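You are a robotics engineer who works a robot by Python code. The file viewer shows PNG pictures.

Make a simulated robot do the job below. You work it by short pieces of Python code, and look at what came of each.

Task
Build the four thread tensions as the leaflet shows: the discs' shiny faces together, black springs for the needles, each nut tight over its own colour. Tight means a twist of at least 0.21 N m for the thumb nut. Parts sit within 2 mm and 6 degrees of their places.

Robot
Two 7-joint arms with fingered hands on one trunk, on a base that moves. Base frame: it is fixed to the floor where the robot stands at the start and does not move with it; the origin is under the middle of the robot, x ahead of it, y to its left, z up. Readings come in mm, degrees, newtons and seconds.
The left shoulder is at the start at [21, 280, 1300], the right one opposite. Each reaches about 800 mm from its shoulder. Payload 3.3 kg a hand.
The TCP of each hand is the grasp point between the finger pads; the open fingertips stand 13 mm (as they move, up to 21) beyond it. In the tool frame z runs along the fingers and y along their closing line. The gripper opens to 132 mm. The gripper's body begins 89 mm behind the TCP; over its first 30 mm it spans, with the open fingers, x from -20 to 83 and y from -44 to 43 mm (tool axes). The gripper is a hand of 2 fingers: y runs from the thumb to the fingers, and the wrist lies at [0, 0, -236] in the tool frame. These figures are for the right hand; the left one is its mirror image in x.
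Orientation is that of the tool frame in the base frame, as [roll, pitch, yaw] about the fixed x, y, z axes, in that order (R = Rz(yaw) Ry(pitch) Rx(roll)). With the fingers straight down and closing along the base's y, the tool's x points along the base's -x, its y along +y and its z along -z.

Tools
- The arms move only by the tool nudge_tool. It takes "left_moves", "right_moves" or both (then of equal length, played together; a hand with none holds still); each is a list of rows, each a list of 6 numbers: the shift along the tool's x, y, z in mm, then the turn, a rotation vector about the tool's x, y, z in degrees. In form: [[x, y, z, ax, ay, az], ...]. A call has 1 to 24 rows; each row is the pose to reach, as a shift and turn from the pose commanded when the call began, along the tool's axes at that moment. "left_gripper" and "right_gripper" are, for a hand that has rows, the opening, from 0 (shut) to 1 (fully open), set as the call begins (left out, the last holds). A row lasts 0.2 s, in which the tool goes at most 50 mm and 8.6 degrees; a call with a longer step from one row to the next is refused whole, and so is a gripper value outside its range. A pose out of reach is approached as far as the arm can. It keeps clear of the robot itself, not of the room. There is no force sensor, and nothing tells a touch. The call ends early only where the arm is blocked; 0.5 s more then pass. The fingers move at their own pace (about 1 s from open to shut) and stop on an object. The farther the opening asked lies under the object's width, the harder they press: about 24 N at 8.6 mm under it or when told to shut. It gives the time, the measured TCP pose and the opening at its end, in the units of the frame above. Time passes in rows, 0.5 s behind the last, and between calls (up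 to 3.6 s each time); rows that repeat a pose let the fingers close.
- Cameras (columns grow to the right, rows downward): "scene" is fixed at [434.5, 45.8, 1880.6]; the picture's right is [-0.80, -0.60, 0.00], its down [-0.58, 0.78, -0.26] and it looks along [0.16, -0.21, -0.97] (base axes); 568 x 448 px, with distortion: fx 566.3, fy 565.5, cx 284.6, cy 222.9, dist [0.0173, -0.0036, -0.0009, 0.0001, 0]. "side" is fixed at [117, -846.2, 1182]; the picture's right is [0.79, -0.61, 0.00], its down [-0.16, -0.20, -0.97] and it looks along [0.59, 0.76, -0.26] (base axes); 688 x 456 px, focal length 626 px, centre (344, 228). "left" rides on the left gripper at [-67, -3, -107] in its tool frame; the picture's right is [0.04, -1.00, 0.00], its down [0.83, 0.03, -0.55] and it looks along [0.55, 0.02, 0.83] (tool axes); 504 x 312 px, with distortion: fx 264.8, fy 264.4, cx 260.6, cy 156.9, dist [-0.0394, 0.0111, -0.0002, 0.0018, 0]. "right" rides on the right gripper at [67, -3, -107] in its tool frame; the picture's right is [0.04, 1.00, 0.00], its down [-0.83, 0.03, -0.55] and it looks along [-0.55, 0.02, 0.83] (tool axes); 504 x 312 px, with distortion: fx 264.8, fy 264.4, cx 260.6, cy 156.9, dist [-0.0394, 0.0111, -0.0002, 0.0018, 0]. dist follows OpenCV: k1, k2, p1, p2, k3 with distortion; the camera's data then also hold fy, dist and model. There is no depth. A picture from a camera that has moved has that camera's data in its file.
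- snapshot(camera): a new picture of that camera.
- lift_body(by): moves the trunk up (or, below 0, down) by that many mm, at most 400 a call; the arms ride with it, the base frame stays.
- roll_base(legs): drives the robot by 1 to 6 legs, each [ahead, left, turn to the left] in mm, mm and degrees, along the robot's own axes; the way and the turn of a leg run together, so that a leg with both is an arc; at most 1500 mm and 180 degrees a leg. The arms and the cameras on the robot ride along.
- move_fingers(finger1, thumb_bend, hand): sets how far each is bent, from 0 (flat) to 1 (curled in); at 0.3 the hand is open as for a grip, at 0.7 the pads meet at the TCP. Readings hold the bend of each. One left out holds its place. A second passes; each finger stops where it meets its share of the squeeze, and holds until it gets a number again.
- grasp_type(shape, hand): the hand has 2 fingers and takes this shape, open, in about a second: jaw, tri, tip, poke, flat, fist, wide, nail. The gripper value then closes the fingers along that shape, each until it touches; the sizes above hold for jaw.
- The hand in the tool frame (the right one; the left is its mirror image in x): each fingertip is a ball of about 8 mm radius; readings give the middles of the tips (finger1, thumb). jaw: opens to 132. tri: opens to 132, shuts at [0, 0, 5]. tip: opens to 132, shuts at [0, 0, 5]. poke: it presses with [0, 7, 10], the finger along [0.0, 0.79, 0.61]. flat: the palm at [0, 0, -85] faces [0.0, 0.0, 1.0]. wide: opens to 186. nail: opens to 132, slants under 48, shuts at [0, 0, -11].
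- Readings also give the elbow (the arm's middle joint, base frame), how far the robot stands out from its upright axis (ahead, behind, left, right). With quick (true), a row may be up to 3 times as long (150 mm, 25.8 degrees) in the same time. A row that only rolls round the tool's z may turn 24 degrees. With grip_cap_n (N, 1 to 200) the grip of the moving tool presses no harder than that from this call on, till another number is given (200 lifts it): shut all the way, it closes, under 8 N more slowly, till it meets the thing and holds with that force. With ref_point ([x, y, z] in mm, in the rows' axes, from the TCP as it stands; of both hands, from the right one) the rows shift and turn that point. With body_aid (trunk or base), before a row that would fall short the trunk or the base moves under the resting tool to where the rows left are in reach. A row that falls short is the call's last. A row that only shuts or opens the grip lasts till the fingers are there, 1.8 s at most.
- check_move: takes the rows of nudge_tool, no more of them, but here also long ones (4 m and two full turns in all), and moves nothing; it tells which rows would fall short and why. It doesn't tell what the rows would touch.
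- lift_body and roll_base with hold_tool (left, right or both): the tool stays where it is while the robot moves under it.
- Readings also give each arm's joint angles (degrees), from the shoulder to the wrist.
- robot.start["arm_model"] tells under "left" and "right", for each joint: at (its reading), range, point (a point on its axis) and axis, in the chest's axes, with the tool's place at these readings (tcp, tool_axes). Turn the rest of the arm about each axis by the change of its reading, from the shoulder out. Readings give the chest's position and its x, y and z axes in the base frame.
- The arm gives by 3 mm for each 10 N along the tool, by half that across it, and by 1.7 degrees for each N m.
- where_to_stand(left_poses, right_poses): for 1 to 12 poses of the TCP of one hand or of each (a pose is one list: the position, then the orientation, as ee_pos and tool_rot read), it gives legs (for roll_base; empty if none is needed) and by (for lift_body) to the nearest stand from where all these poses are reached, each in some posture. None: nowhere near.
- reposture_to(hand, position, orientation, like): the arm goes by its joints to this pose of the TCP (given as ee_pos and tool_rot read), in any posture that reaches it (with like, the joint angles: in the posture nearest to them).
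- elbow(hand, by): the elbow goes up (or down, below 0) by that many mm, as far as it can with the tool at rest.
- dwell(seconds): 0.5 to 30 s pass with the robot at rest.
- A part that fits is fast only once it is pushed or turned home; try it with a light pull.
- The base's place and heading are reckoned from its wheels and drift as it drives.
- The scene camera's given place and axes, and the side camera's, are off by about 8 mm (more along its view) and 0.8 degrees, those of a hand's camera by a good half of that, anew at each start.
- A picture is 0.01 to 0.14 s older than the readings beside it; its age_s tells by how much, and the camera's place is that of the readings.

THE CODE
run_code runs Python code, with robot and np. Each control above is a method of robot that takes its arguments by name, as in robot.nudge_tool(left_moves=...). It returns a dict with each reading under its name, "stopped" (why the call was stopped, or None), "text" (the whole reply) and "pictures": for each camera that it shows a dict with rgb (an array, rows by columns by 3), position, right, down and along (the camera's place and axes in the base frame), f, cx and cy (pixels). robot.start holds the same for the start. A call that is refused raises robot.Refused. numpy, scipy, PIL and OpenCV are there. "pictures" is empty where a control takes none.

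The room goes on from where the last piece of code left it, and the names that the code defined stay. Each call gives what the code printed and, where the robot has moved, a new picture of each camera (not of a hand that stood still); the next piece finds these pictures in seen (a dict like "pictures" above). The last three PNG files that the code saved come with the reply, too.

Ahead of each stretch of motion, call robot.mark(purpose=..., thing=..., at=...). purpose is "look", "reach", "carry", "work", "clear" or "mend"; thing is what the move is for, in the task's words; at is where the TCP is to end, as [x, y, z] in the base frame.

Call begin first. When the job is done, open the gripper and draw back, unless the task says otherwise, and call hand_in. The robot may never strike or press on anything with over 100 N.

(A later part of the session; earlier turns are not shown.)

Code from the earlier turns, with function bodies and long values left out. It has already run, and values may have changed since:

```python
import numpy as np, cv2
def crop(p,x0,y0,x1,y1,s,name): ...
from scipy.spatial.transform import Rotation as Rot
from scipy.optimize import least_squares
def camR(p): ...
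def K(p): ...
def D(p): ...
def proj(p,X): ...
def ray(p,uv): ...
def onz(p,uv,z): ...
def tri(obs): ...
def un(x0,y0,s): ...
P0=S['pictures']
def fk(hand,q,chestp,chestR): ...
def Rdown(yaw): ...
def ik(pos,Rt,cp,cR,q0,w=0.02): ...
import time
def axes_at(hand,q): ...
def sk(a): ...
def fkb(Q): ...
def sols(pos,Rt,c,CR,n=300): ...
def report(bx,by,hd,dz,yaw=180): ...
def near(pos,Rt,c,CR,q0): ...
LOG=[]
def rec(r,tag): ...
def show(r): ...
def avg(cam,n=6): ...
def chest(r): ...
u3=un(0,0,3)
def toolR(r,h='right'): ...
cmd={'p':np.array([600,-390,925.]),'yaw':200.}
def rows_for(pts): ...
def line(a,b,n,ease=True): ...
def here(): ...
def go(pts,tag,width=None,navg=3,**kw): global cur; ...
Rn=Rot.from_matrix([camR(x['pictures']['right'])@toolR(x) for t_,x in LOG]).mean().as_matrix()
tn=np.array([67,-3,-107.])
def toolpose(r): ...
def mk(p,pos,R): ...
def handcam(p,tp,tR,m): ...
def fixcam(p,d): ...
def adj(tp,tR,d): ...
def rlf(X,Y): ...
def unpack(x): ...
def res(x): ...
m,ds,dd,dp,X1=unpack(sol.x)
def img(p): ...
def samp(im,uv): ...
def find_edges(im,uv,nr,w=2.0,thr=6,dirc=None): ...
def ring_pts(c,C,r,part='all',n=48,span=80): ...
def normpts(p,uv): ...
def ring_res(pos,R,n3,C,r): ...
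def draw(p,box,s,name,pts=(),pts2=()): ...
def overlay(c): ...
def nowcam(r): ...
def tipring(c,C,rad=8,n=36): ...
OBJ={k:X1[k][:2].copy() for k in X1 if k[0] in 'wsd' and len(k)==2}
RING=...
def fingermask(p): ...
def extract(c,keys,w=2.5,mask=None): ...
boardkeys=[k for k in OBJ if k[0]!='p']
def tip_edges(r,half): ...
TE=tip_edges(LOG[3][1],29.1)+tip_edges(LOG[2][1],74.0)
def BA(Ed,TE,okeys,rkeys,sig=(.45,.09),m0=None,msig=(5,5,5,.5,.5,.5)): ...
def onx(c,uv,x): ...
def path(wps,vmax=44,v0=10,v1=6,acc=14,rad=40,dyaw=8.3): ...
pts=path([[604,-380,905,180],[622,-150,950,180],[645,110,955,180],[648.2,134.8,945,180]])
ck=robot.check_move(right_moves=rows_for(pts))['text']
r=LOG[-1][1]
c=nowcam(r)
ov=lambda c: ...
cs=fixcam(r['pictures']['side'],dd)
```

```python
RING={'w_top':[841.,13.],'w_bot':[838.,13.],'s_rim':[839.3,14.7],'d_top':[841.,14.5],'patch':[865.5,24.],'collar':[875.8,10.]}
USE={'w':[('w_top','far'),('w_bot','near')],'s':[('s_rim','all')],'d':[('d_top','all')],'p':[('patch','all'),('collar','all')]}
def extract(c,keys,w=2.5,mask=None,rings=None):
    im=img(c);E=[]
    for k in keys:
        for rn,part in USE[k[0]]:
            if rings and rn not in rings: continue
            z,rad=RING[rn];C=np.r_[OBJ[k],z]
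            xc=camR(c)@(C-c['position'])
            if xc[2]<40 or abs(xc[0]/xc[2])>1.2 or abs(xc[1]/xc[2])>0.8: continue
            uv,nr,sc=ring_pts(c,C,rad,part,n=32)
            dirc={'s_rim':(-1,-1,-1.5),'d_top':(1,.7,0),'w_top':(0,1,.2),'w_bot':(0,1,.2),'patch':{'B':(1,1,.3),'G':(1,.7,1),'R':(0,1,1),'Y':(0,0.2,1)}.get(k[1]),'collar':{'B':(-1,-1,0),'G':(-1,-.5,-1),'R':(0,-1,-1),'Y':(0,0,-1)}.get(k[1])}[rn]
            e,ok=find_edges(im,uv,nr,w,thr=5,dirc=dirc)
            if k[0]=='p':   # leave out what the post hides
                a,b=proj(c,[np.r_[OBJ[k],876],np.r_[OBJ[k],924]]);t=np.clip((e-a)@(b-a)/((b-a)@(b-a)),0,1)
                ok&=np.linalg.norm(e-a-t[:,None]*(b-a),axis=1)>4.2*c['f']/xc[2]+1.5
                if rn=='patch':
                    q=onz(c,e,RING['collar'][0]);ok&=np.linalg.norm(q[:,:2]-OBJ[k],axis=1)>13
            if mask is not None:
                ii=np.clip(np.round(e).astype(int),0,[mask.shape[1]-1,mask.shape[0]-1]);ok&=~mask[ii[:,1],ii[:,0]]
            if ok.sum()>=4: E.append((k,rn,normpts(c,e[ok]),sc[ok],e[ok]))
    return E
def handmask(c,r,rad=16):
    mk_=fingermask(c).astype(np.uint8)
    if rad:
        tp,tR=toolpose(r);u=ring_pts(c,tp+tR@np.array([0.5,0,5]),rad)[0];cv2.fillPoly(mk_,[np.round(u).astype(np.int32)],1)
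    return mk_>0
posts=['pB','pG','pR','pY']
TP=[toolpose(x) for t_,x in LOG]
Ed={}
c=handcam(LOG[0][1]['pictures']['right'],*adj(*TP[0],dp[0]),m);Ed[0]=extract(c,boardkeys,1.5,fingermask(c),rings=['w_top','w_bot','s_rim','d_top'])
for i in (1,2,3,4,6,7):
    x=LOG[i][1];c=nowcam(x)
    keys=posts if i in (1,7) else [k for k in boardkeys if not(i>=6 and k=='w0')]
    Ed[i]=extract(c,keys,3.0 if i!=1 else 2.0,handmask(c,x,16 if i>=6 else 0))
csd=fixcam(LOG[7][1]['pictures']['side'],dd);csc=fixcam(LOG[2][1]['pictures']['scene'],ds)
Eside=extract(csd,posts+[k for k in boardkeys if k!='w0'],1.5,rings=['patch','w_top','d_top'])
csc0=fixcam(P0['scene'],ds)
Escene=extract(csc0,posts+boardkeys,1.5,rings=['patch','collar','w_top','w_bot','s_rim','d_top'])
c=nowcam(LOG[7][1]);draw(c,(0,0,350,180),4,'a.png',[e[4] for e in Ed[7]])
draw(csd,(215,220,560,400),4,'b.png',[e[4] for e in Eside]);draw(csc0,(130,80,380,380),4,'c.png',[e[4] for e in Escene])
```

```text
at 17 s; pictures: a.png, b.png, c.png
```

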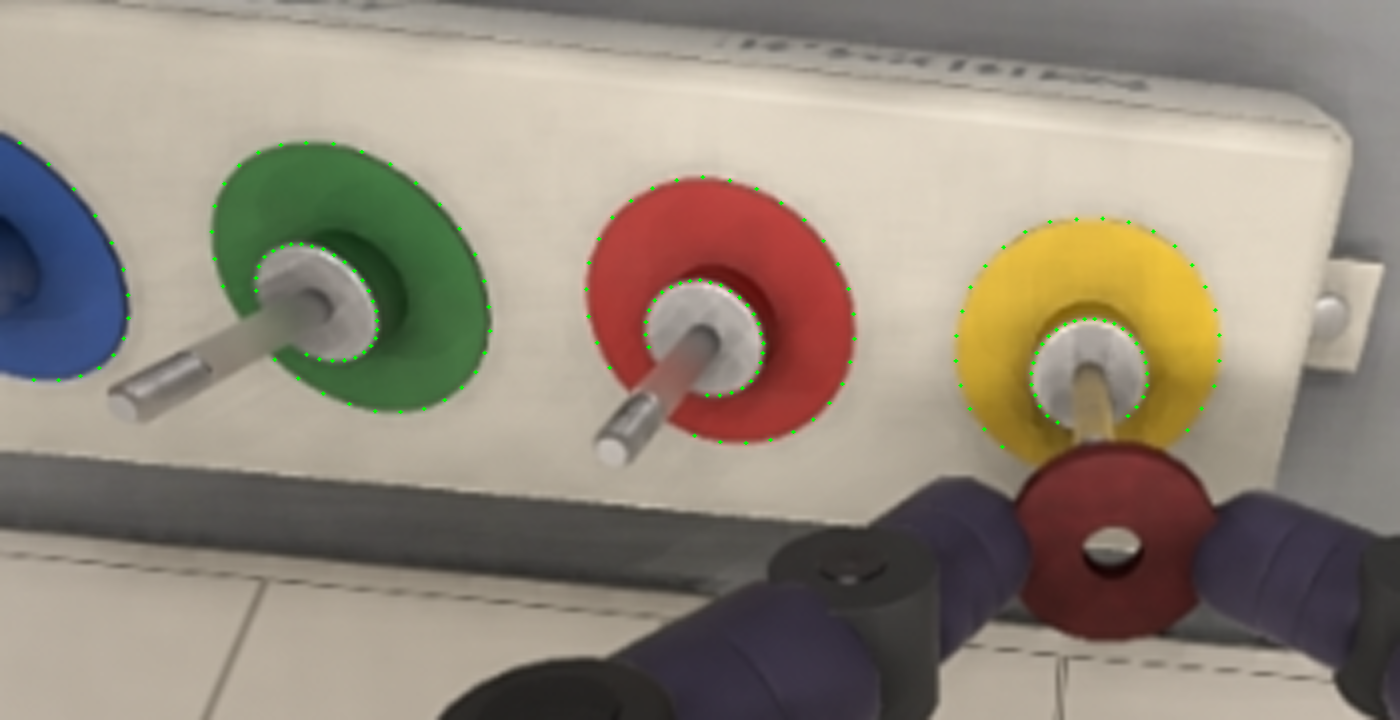

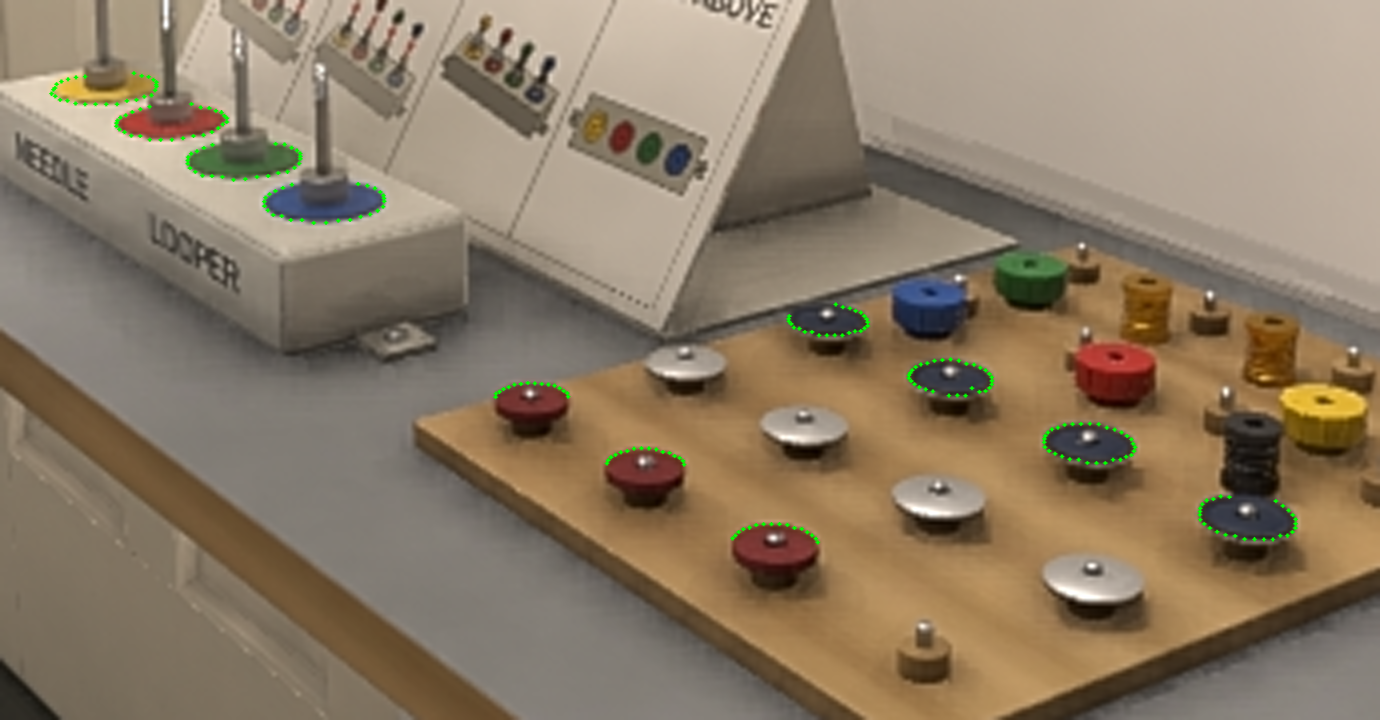

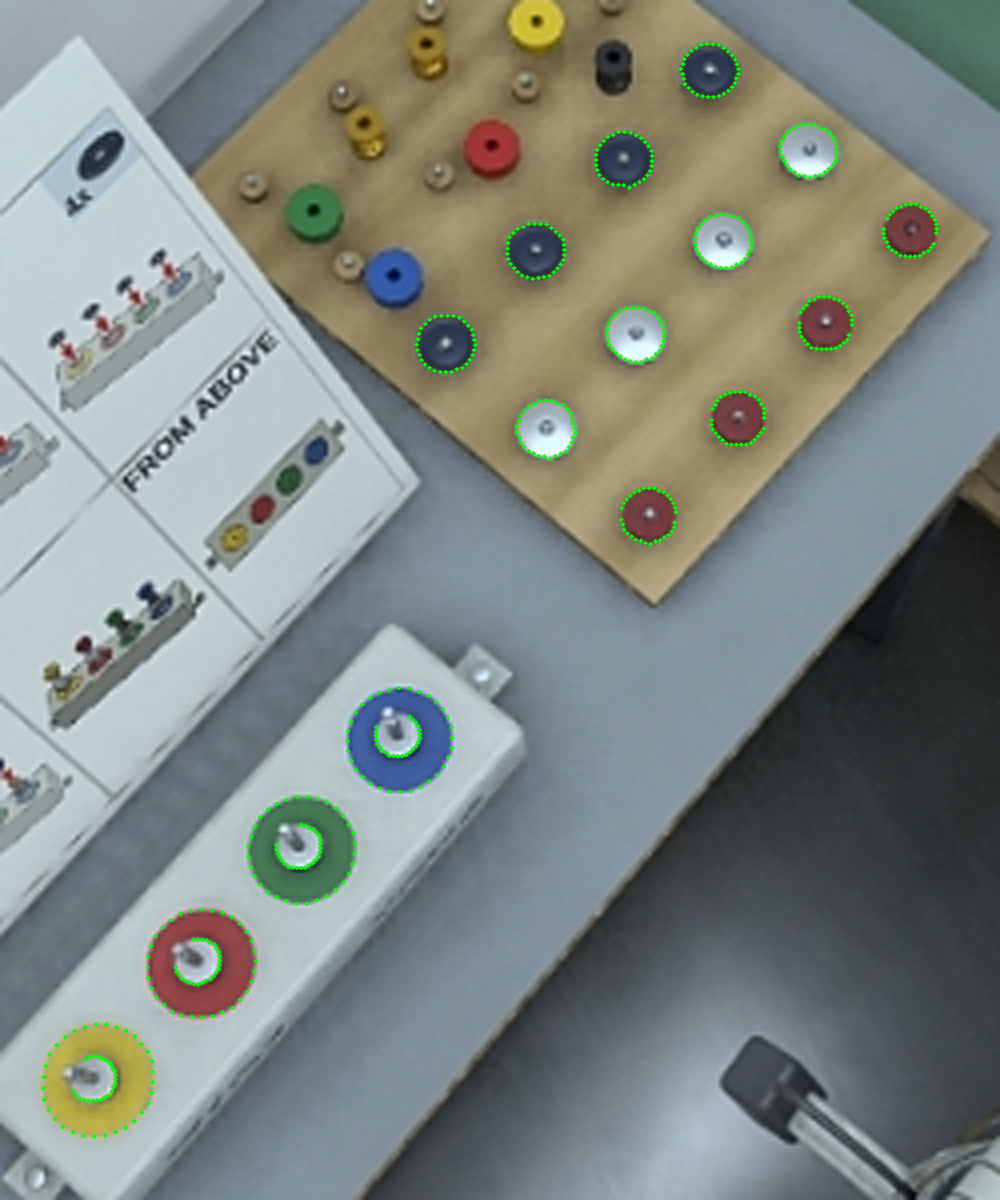

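```python
ua=un(10,20,7)
TIPOBS={7:[('pG',ua(146,574)),('pR',ua(1001,651))]}
def BA2(Ed,TE,Eside,Escene,sig=(.45,.09)):
    idx=list(Ed);ok_=list(OBJ);rk=list(RING)
    sizes=[6,1,6,6,6*len(idx),2*len(ok_),2*len(rk),1,3,3,3*len(rk)];cu=np.r_[0,np.cumsum(sizes)]
    def unp(x):
        a=[x[cu[i]:cu[i+1]] for i in range(len(sizes))]
        return a[0],a[1][0],a[2],a[3],dict(zip(idx,a[4].reshape(-1,6))),dict(zip(ok_,a[5].reshape(-1,2))),dict(zip(rk,a[6].reshape(-1,2))),a[7][0],a[8],a[9],dict(zip(rk,a[10].reshape(-1,3)))
    def f(x):
        mm,tr,dS,dD,dp,O,RG,ztip,gb,gp,bias=unp(x)
        out=[mm/[5,5,5,.5,.5,.5],[(tr-8)/.3],dS/[8,8,12,.8,.8,.8],dD/[8,8,12,.8,.8,.8]]
        Rc=Rot.from_rotvec(np.radians(mm[3:])).as_matrix()@Rn;tc=tn+mm[:3]
        def add(E,pos,R,ci,s):
            for k,rn,n3,sc,e in E: out.append((ring_res(pos,R,n3,np.r_[O[k],RG[rn][0]],RG[rn][1])*sc-bias[rn][ci])/s)
        for i in idx:
            out.append(dp[i]/([sig[0]]*3+[sig[1]]*3 if i else [4,4,.5,.1,.1,.4]))
            tp,tR=adj(*TP[i],dp[i]);pos=tp+tR@tc;R=Rc@tR.T
            add(Ed[i],pos,R,0,0.45)
            for k,uv in TIPOBS.get(i,[]):
                xc=R@(np.r_[O[k],ztip]-pos);out.append((xc[:2]/xc[2]-normpts(P0['right'],uv)[0,:2])*265/0.2)
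        c=fixcam(P0['scene'],dS);add(Escene,c['position'],camR(c),1,0.45)
        c=fixcam(P0['side'],dD);add(Eside,c['position'],camR(c),2,0.6)
        for C,n3,e in TE:
            d=n3@Rc;d/=np.linalg.norm(d,axis=1)[:,None]
            out.append((np.linalg.norm(np.cross(d,C-tc),axis=1)-tr)/0.5)
        for k in rk: out+=[(RG[k]-np.array(RING[k]))/[3,.5],bias[k]/0.2]
        out.append([(ztip-922)/3,(RG['w_top'][1]-RG['w_bot'][1])/0.05])
        a=gb[2];ex=np.array([np.cos(a),np.sin(a)]);ey=np.array([-np.sin(a),np.cos(a)])
        for k in boardkeys: out.append((O[k]-gb[:2]-66*('wsd'.index(k[0])*ex+int(k[1])*ey))/0.25)
        a=gp[2];ey=np.array([-np.sin(a),np.cos(a)])
        for j,k in enumerate(posts): out.append((O[k]-gp[:2]-66*j*ey)/0.15)
        return np.concatenate(out)
    x0=np.r_[m,8,ds,dd,np.zeros(6*len(idx)),np.array([OBJ[k] for k in ok_]).ravel(),np.array([RING[k] for k in rk]).ravel(),922,OBJ['w0'],-0.08,OBJ['pB'],-0.055,np.zeros(3*len(rk))]
    s=least_squares(f,x0,loss='soft_l1',max_nfev=25,x_scale='jac')
    sd=np.sqrt(np.diag(np.linalg.pinv(s.jac.T@s.jac)))
    print('rms',np.sqrt(np.mean(s.fun**2)),'sd m',sd[:6])
    return unp(s.x)
t=time.time();mm,tr,dS,dD,dp2,O,RG,ztip,gb,gp,bias=BA2(Ed,TE,Eside,Escene)
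print(time.time()-t,mm,tr,dS,dD,ztip);print(RG);print(bias)
for k in O: print(k,O[k],O[k]-OBJ[k])
for i in dp2:
    x=LOG[i][1];tp,tR=adj(*TP[i],dp2[i])
    print(i,'true',tp,'read-true',x['right_ee_pos']-tp,'cam-true',2*TP[i][0]-x['right_ee_pos']-tp,'cmd-true',(x['cmd'][:3]-tp) if 'cmd' in x else None,Rot.from_matrix(tR).as_euler('xyz',degrees=True),x['right_tool_rot'])
```

```text
rms 0.6516999496282325 sd m [0.34 0.2  0.45 0.12 0.08 0.07]
20.322346448898315 [-4.21 -6.4  -0.68 -0.08  0.35  0.18] 7.969662058639406 [10.55 -0.48  0.26 -0.36 -0.54  0.31] [ 6.95 -4.34  5.45  0.35 -0.08 -0.63] 922.5659092438606
{'w_top': array([842.33,  12.83]), 'w_bot': array([838.13,  12.74]), 's_rim': array([839.72,  14.58]), 'd_top': array([840.77,  14.41]), 'patch': array([865.65,  23.9 ]), 'collar': array([876.87,  10.06])}
{'w_top': array([ 0.08,  0.06, -0.08]), 'w_bot': array([0.41, 0.23, 0.  ]), 's_rim': array([-0.08, -0.14, -0.  ]), 'd_top': array([0.19, 0.07, 0.15]), 'patch': array([0.2 , 0.02, 0.11]), 'collar': array([-0.11, -0.15,  0.  ])}
w0 [ 598.85 -420.78] [-0.41 -0.04]
w1 [ 604.15 -354.96] [-0.45 -0.25]
w2 [ 609.39 -289.22] [-0.41 -0.44]
w3 [ 614.76 -223.54] [-0.11 -0.34]
s0 [ 664.6  -426.11] [-0.41 -0.09]
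s1 [ 669.93 -360.32] [-0.28 -0.18]
s2 [ 675.2  -294.51] [-0.2 -0.3]
s3 [ 680.51 -228.75] [-0.01 -0.04]
d0 [ 730.32 -431.45] [-0.42 -0.1 ]
d1 [ 735.69 -365.67] [-0.51 -0.36]
d2 [ 740.99 -299.8 ] [-0.3 -0.4]
d3 [ 746.31 -234.13] [-0.31 -0.55]
pB [637.52 -62.66] [-0.61 -0.57]
pG [641.45   3.11] [-0.37 -0.94]
pR [645.32  68.96] [ 0.04 -1.18]
pY [649.13 134.9 ] [ 0.33 -0.38]
0 true [ 382.4  -370.78 1147.57] read-true [-1.5  -3.02 -1.47] cam-true [-2.64 -1.97 -1.66] cmd-true None [-179.98    0.01 -179.87] [-180.0, -0.1, -180.0]
1 true [ 759.57 -127.86 1147.81] read-true [-0.57 -0.44 -0.61] cam-true [-0.79  0.38 -0.43] cmd-true None [ 179.91   -0.   -150.23] [180.0, -0.1, -150.2]
2 true [ 599.96 -389.75  925.32] read-true [ 0.04 -0.55 -0.02] cam-true [-0.51 -0.1   0.87] cmd-true None [ 179.85   -0.22 -160.34] [179.8, -0.2, -160.3]
3 true [ 592.96 -412.74  872.48] read-true [-0.16 -0.96 -0.08] cam-true [-0.46  0.08 -0.21] cmd-true [ 0.04 -0.76 -0.48] [ 179.87    0.01 -179.87] [179.9, 0.1, -179.9]
4 true [ 599.13 -420.75  845.54] read-true [0.07 0.45 0.46] cam-true [1.39 0.47 0.1 ] cmd-true [ 0.17  0.05 -0.84] [ 179.91   -0.01 -179.92] [179.9, 0.1, -179.9]
6 true [ 598.61 -419.13  866.46] read-true [ 0.29 -0.97  0.04] cam-true [0.27 0.98 0.23] cmd-true [ 0.19 -1.47 -0.46] [ 179.85    0.05 -179.86] [179.9, 0.1, -179.9]
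7 true [647.62 135.17 945.89] read-true [1.58 0.43 0.11] cam-true [-0.88  0.35  0.56] cmd-true [ 0.58 -0.37 -0.89] [ 179.92    0.38 -179.84] [179.9, 0.1, -179.9]
at 17 s; pictures: none, as the robot has not moved
```

```python
m=mm.copy();ds=dS.copy();dd=dD.copy();OBJ={k:v.copy() for k,v in O.items()};RING={k:list(v) for k,v in RG.items()};BIAS={k:v[0] for k,v in bias.items()};ZTIP=ztip
RC=Rot.from_rotvec(np.radians(m[3:])).as_matrix()@Rn;TC=tn+m[:3]
def locate(r,keys,rad=16,rings=None,verbose=True):
    tp0,tR0=toolpose(r)
    if 'cmd' in r: tp0=0.6*tp0+0.4*(r['cmd'][:3]+[0,0.3,0.6])
    d=np.zeros(6);p=r['pictures']['right'];mask=handmask(nowcam(r),r,rad)
    for w in (3.0,1.5):
        c=handcam(p,*adj(tp0,tR0,d),m);E=extract(c,keys,w,mask,rings)
        def f(d):
            tp,tR=adj(tp0,tR0,d);pos=tp+tR@TC;R=RC@tR.T
            return np.concatenate([d/[.5,.5,.5,.12,.12,.12]]+[(ring_res(pos,R,n3,np.r_[OBJ[k],RING[rn][0]],RING[rn][1])*sc-BIAS.get(rn,0))/0.45 for k,rn,n3,sc,e in E])
        s=least_squares(f,d,loss='soft_l1');d=s.x
    tp,tR=adj(tp0,tR0,d);r['true']=(tp,tR);r['E']=E
    if verbose: print('locate n',len(s.fun)-6,'rms %.2f'%np.sqrt(np.mean(s.fun**2)),'true',tp,'true-cmd',tp-r['cmd'][:3],'rot',Rot.from_matrix(tR@Rdown(r['cmd'][3]).T).as_rotvec(degrees=True))
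    return tp,tR
def truecam(r): return handcam(r['pictures']['right'],*r['true'],m)
# held part: rings in a frame with z up, origin at the part's reference point, expressed in the tool frame
FLIP=np.diag([-1,1,-1.])
def partcam(p,x):
    # camera in the part's frame; x = (tool x,y,z of the origin, tilt about x, tilt about y)
    Rp=Rot.from_rotvec(np.radians([x[3],x[4],0])).as_matrix()@FLIP
    return mk(p,Rp.T@(TC-x[:3]),RC@Rp)
HELD={'w':[(0,12.83,'far',62,(0,1,.2),.08),(-4.2,12.74,'near',62,(0,1,.2),.41),(0,3.6,'near',70,(0,-1,-.2),0),(-4.2,3.6,'far',55,(0,-1,-.2),0)]}
def held(r,kind,x0,sig=(2,2,.5,3,5),name='h.png',free_r=False):
    p=r['pictures']['right'];x=np.array(x0,float);x0=np.array(x0,float);H=HELD[kind];mask=fingermask(p) if kind!='k' else None
    for w in (3.5,2,1.2):
        c=partcam(p,x);E=[]
        for z,rad,part,span,dirc,b in H:
            uv,nr,sc=ring_pts(c,[0,0,z],rad,part,n=48 if rad>6 else 24,span=span);e,ok=find_edges(img(p),uv,nr,min(w,2.5) if rad<6 else w,3,dirc)
            E.append((z,rad,normpts(p,e[ok]) if ok.any() else np.zeros((0,3)),sc[ok],b,e[ok]))
        def f(x):
            c=partcam(p,x);R=camR(c)
            return np.concatenate([(x-x0)/sig]+[(ring_res(c['position'],R,n3,np.array([0,0,z]),rad)*sc-b)/0.35 for z,rad,n3,sc,b,e in E])
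        s=least_squares(f,x,loss='soft_l1');x=s.x
    c=partcam(p,x)
    print('held',x,'rms %.2f'%np.sqrt(np.mean(s.fun**2)),'ring res',[round(float(np.mean(ring_res(c['position'],camR(c),n3,np.array([0,0,z]),rad))),2) if len(n3) else None for z,rad,n3,sc,b,e in E])
    if name: draw(p,(222,85,332,185),8,name,[ring_pts(c,[0,0,h[0]],h[1],h[2],span=90)[0] for h in H],[e[5] for e in E if len(e[5])])
    return x
print('expected top z in tool',845.54+0.6-842.33)
held(LOG[6][1],'w',[0.5,0,3.8,0,0],name='a.png');held(LOG[6][1],'w',[0.5,0,3.8,0,0],sig=(2,2,3,5,8),name=None)
xh=held(LOG[7][1],'w',[0.5,0,3.8,0,0],name='b.png');held(LOG[7][1],'w',[0.5,0,3.8,0,0],sig=(2,2,3,5,8),name=None)
tp,tR=locate(LOG[7][1],posts)
print(tp+tR@xh[:3],OBJ['pY'])
```

```text
expected top z in tool 3.8099999999999454
held [ 0.66  0.31  3.71  0.61 -1.19] rms 0.55 ring res [0.01, 0.22, -0.36, 0.07]
held [ 0.69  0.32  3.61  0.9  -0.93] rms 0.51 ring res [0.01, 0.22, -0.23, 0.08]
held [ 0.29  0.57  4.11 -0.07 -0.93] rms 0.65 ring res [0.03, 0.2, 0.02, 0.09]
held [ 0.2   0.59  4.3  -0.11 -1.2 ] rms 0.64 ring res [0.04, 0.21, 0.01, 0.08]
locate n 178 rms 0.38 true [647.96 135.22 945.72] true-cmd [-0.24  0.42  0.72] rot [ 0.04 -0.13  0.17]
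[647.68 135.8  941.62] [649.13 134.9 ]
at 17 s; pictures: a.png, b.png
```

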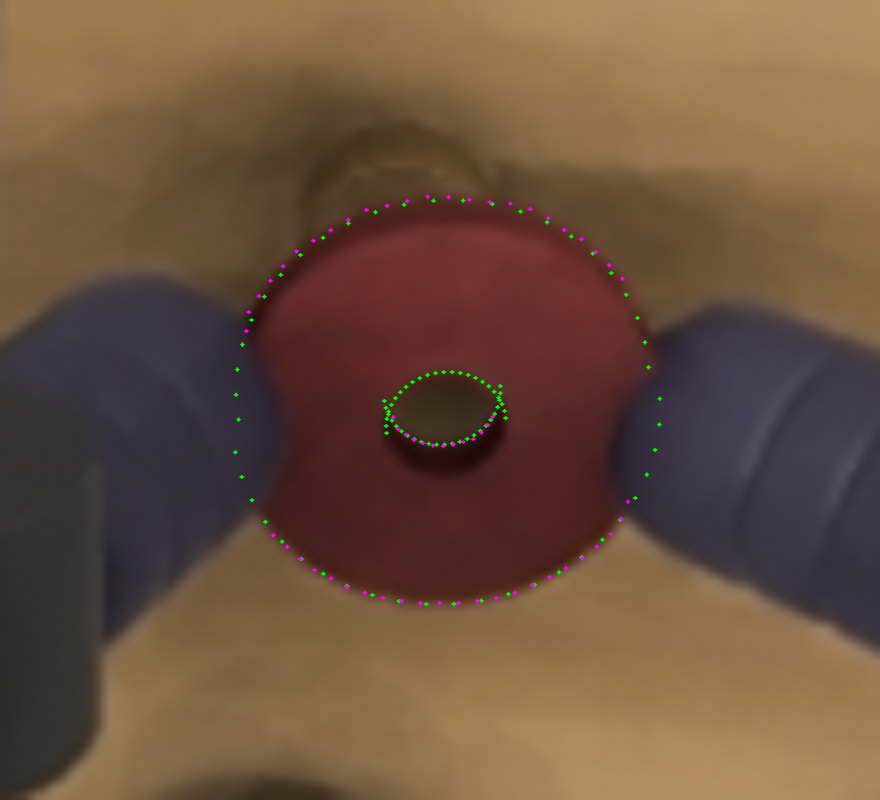

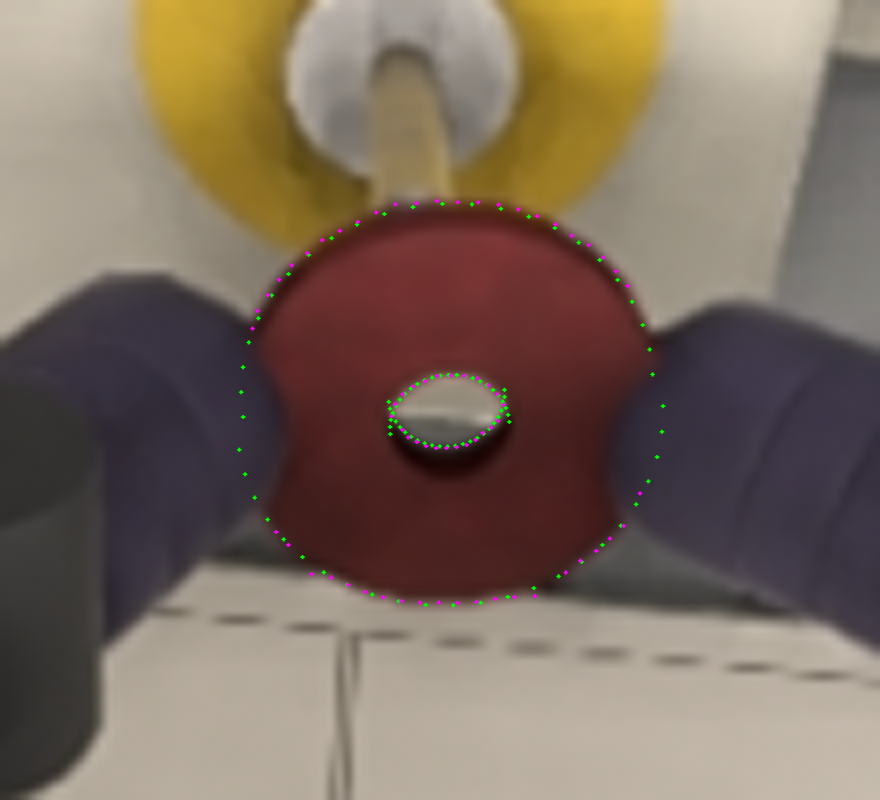

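```python
xy=cmd['p'][:2]+[1.55,-0.9]
r=go([[*xy,940,180],[*xy,934,180],[*xy,930,180],[*xy,926,180],[*xy,921,180]],'on_pY')
tp,tR=locate(r,posts);xh=held(r,'w',xh,name='a.png');print(tp+tR@xh[:3],OBJ['pY'])
```

```text
on_pY t 18.7 stop None cmd [649.75 133.9  921.   180.  ] err [ 1.85  0.7  -0.2 ] rot [-180.0, 0.1, -179.8] w 20.2 tips [[-0.4, 16.7, 4.8], [-0.4, -17.8, 4.6]] q [  93    0 -114   74  -68    9  104] cz 1295.7
locate n 153 rms 0.42 true [650.18 134.41 920.67] true-cmd [ 0.43  0.51 -0.33] rot [ 0.04 -0.14  0.14]
held [ 0.64  0.46  3.19 -0.43  1.4 ] rms 0.93 ring res [0.03, 0.24, -0.24, 0.27]
[649.55 134.87 917.48] [649.13 134.9 ]
at 19 s; pictures: scene, right, side, a.png
```

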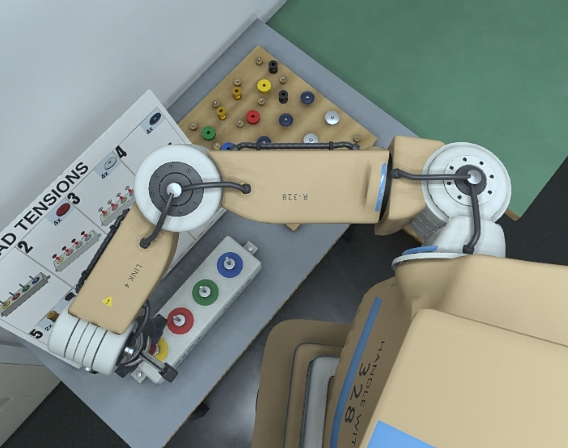

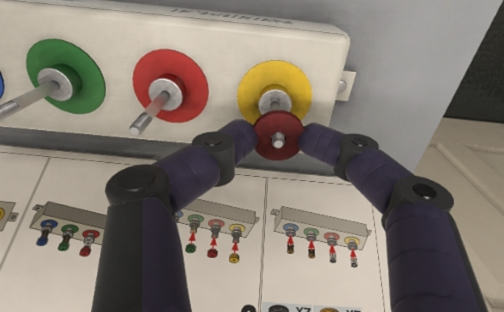

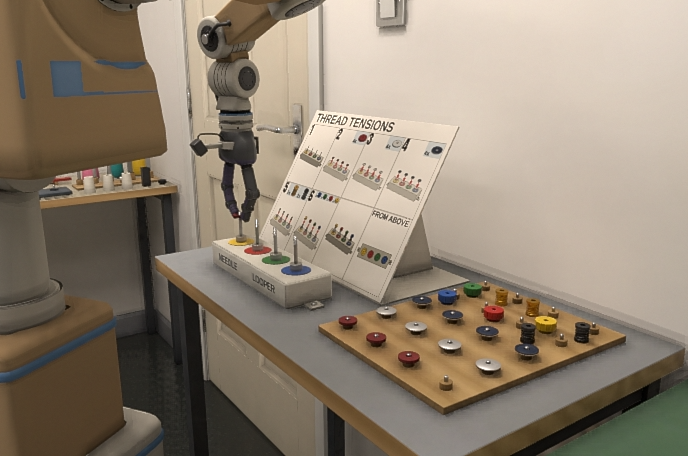

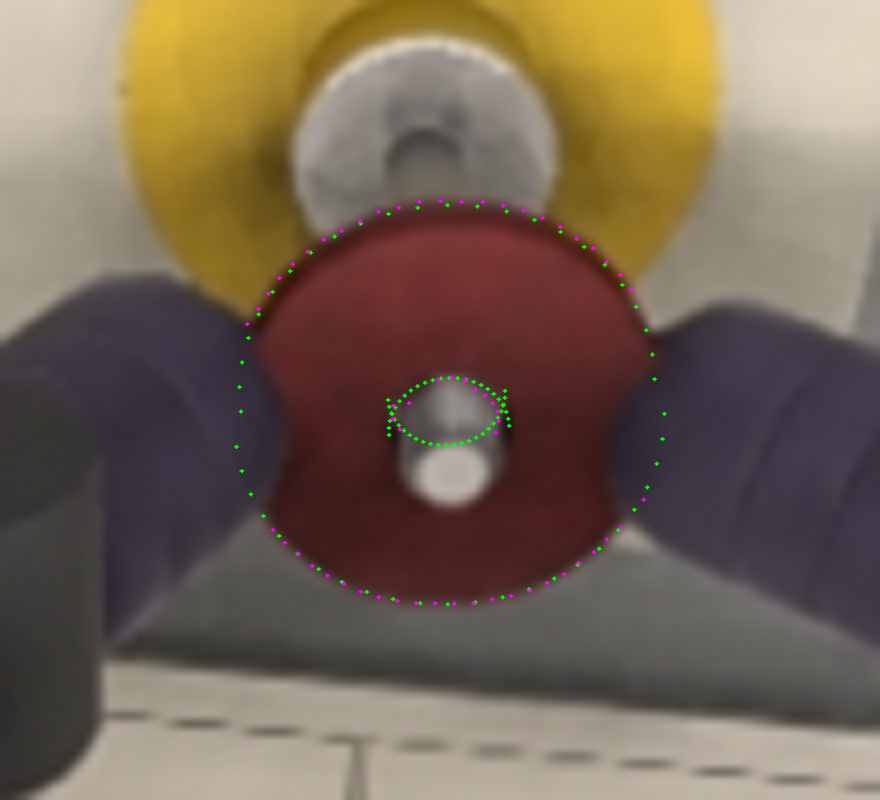

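```python
def outline(i,box,name,ycs=(63,)):
    x=LOG[i][1];tp,tR=toolpose(x);cs=fixcam(x['pictures']['side'],dd)
    g=[]
    for y in (-63,63,-50,50):
        g.append(proj(cs,[tp+tR@np.array([0,y,z]) for z in np.arange(-90,20,10.)]))
    draw(cs,box,8,name,g[:2],g[2:])
outline(3,(385,265,505,385),'a.png')
x=LOG[3][1];tp,tR=toolpose(x);cs=fixcam(x['pictures']['side'],dd);ub=un(390,260,7)
c=nowcam(x)
for nm,s_,h_ in [('thumb knuckle2',ub(565,500),u3(343,552)),('thumb knuckle1',ub(478,652),u3(566,423)),('finger k2',ub(78,297),u3(1338,592)),('finger k1',ub(112,495),u3(1146,433))]:
    X,e=tri([(cs,s_),(c,h_)]);print(nm,tR.T@(X-tp),e)
```

```text
thumb knuckle2 [ 10.14 -52.54 -46.61] [array([-0.3,  0.4]), array([-0.7,  1.6])]
thumb knuckle1 [  9.02 -36.81 -16.45] [array([-0.,  0.]), array([-0.,  0.])]
finger k2 [ 10.02  49.83 -46.51] [array([0.1, 0. ]), array([ 0.2, -0.1])]
finger k1 [  9.66  41.67 -14.36] [array([-0.1,  0. ]), array([-0.1,  0.1])]
at 19 s; pictures: a.png
```

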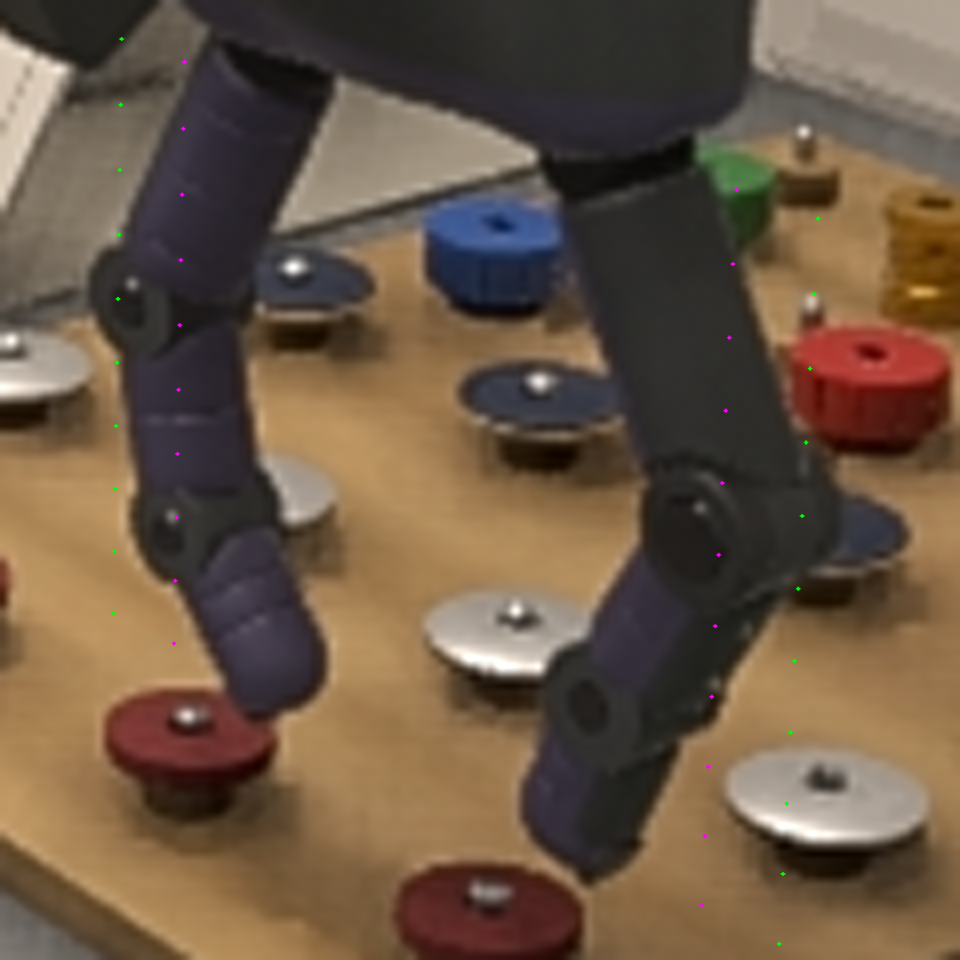

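```python
xy=cmd['p'][:2]+[-0.35,0.0]
robot.mark(purpose='carry',thing='red washer onto the yellow post collar',at=[*xy,885.2])
r=go([[*xy,z,180] for z in (912,900,891,886.5,885.2)],'seat_wY')
HELD['w_on']=HELD['w'][:2]
tp,tR=locate(r,posts,rings=['patch']);xh2=held(r,'w_on',[.4,.5,3.9,0,0],name='a.png');print(tp+tR@xh2[:3],OBJ['pY'])
def sidecrop(r,name='b.png',box=(220,185,320,285),s=10,n=3):
    if n>1: r['pictures']['side']=avg('side',n)
    crop(r['pictures']['side'],*box,s,name)
sidecrop(r)
```

```text
seat_wY t 20.0 stop None cmd [649.4 133.9 885.2 180. ] err [ 0.3  0.6 -0.6] rot [-180.0, 0.2, -179.8] w 20.5 tips [[-0.4, 16.7, 4.8], [0.2, -16.2, 4.4]] q [  88   -1 -116   70  -65    7  102] cz 1295.7
locate n 62 rms 0.52 true [649.26 134.08 885.33] true-cmd [-0.14  0.18  0.13] rot [ 0.04 -0.05  0.1 ]
held [ 0.16  0.64  3.48  0.33 -0.64] rms 0.63 ring res [0.05, 0.22]
[649.1  134.72 881.85] [649.13 134.9 ]
at 20 s; pictures: scene, right, side, a.png, b.png
```

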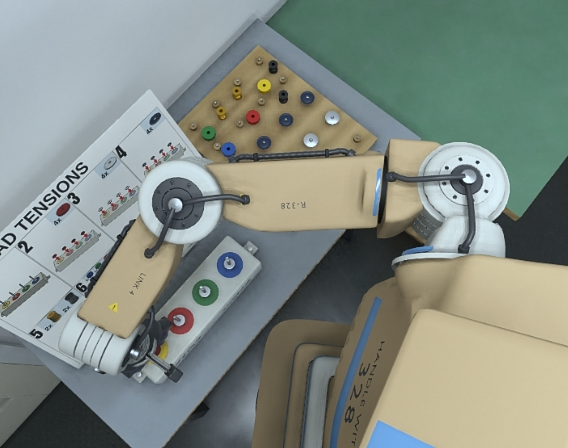

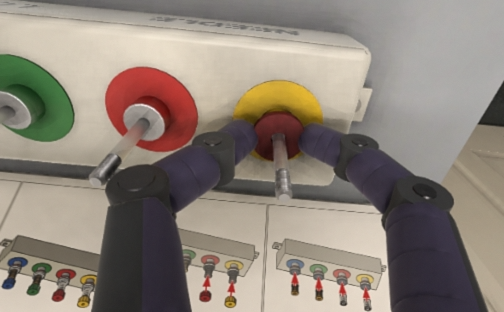

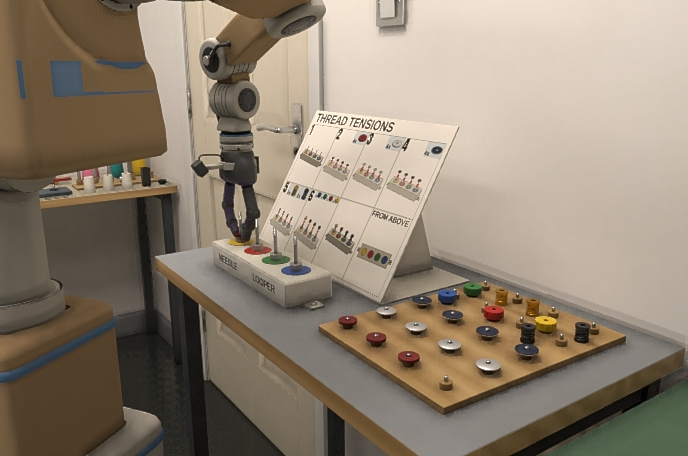

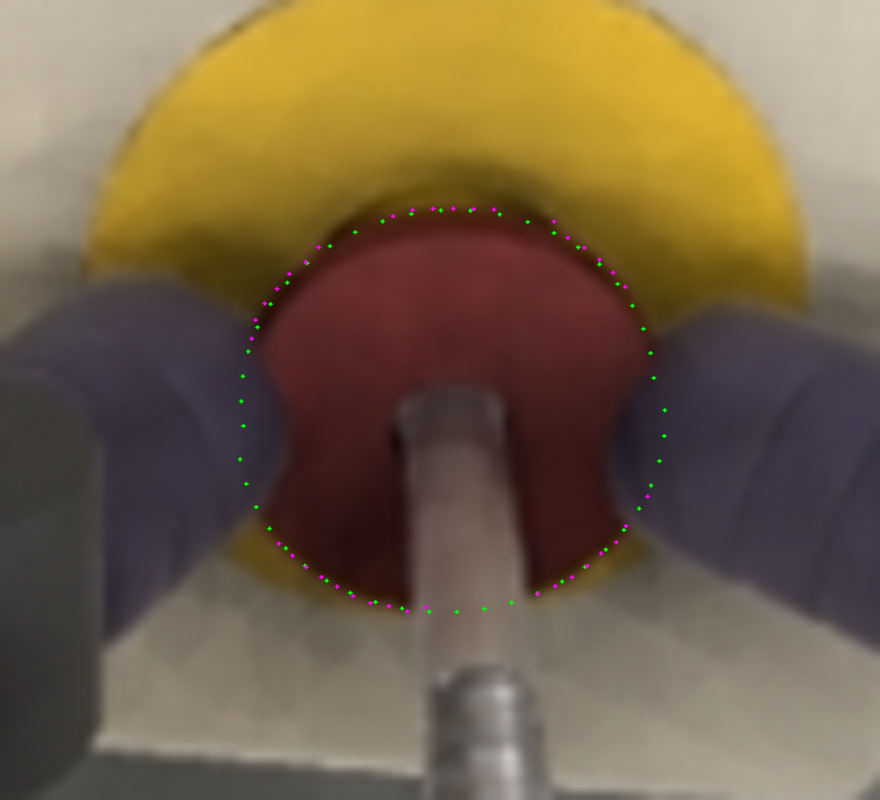

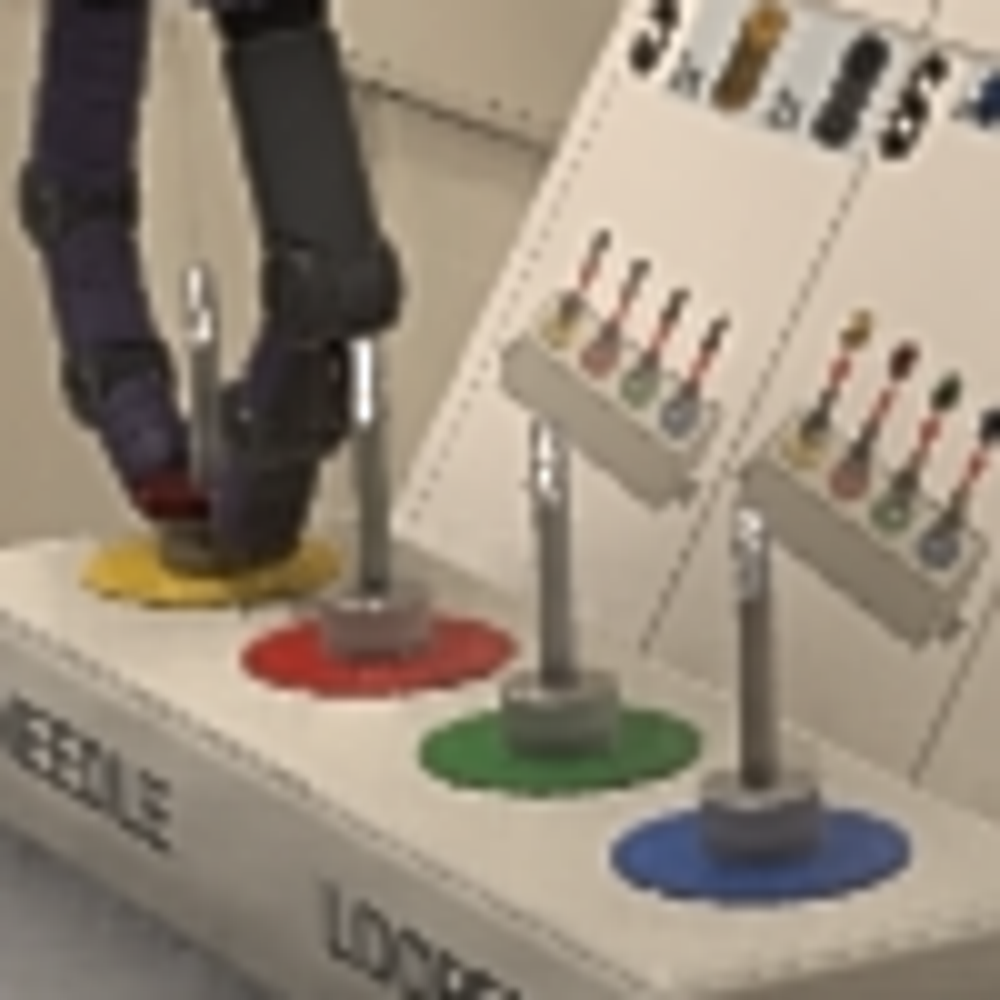

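```python
def release(tag,thing,width,ztop=946):
    x,y,z,yw=here()
    robot.mark(purpose='clear',thing=thing,at=[x,y,ztop])
    pts=[[x,y,z,yw]]+line([x,y,z,yw],[x,y,ztop,yw],4 if ztop-z>35 else 3)
    return go(pts,tag,width=width)
def seg_ok(pts):
    ck=robot.check_move(right_moves=rows_for(pts))['text']
    if not ck.startswith('every'): raise RuntimeError(ck)
r=release('rel_wY','red washer on the yellow post',37)
crop(r['pictures']['right'],130,30,350,150,6,'a.png')
def to_board(k,thing,z=866,width=None,yaw=180,xy=None):
    x,y=OBJ[k] if xy is None else xy;h=here()
    robot.mark(purpose='reach',thing=thing,at=[x,y,z])
    wps=[]
    if h[1]>-40: wps.append([min(h[0],640),-95,951,yaw if yaw==h[3] else 0.5*(yaw+h[3])])
    else: wps.append([h[0],h[1]-40,h[2]+2,h[3]+0.2*(yaw-h[3])])
    wps+=[[x,y+25,z+28,yaw],[x,y,z,yaw]]
    pts=path(wps);seg_ok(pts)
    return go(pts,'hov_'+k,width=width)
r=to_board('w1','second red washer')
left=[k for k in boardkeys if k!='w0']
tp,tR=locate(r,left,rad=0)
draw(truecam(r),(0,0,504,312),3,'b.png',[e[4] for e in r['E']])
```

```text
rel_wY t 22.1 stop None cmd [649.4 133.9 946.  180. ] err [ 2.  -0.4  0.2] rot [179.9, 0.2, -179.9] w 37.6 tips [[0.1, 27.1, 4.4], [-0.2, -27.0, 2.8]] q [  96    1 -112   76  -70   10  105] cz 1299.7
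hov_w1 t 26.2 stop None cmd [ 604.15 -354.96  866.    180.  ] err [-0.65  0.26  1.  ] rot [179.9, 0.1, -179.9] w 37.6 tips [[0.1, 27.1, 4.4], [-0.2, -27.0, 2.8]] q [  88  102 -126  124  -56  -20   45] cz 1299.0
locate n 206 rms 0.44 true [ 604.29 -354.09  867.24] true-cmd [0.14 0.87 1.24] rot [ 0.08 -0.12  0.1 ]
at 26 s; pictures: scene, right, side, a.png, b.png
```

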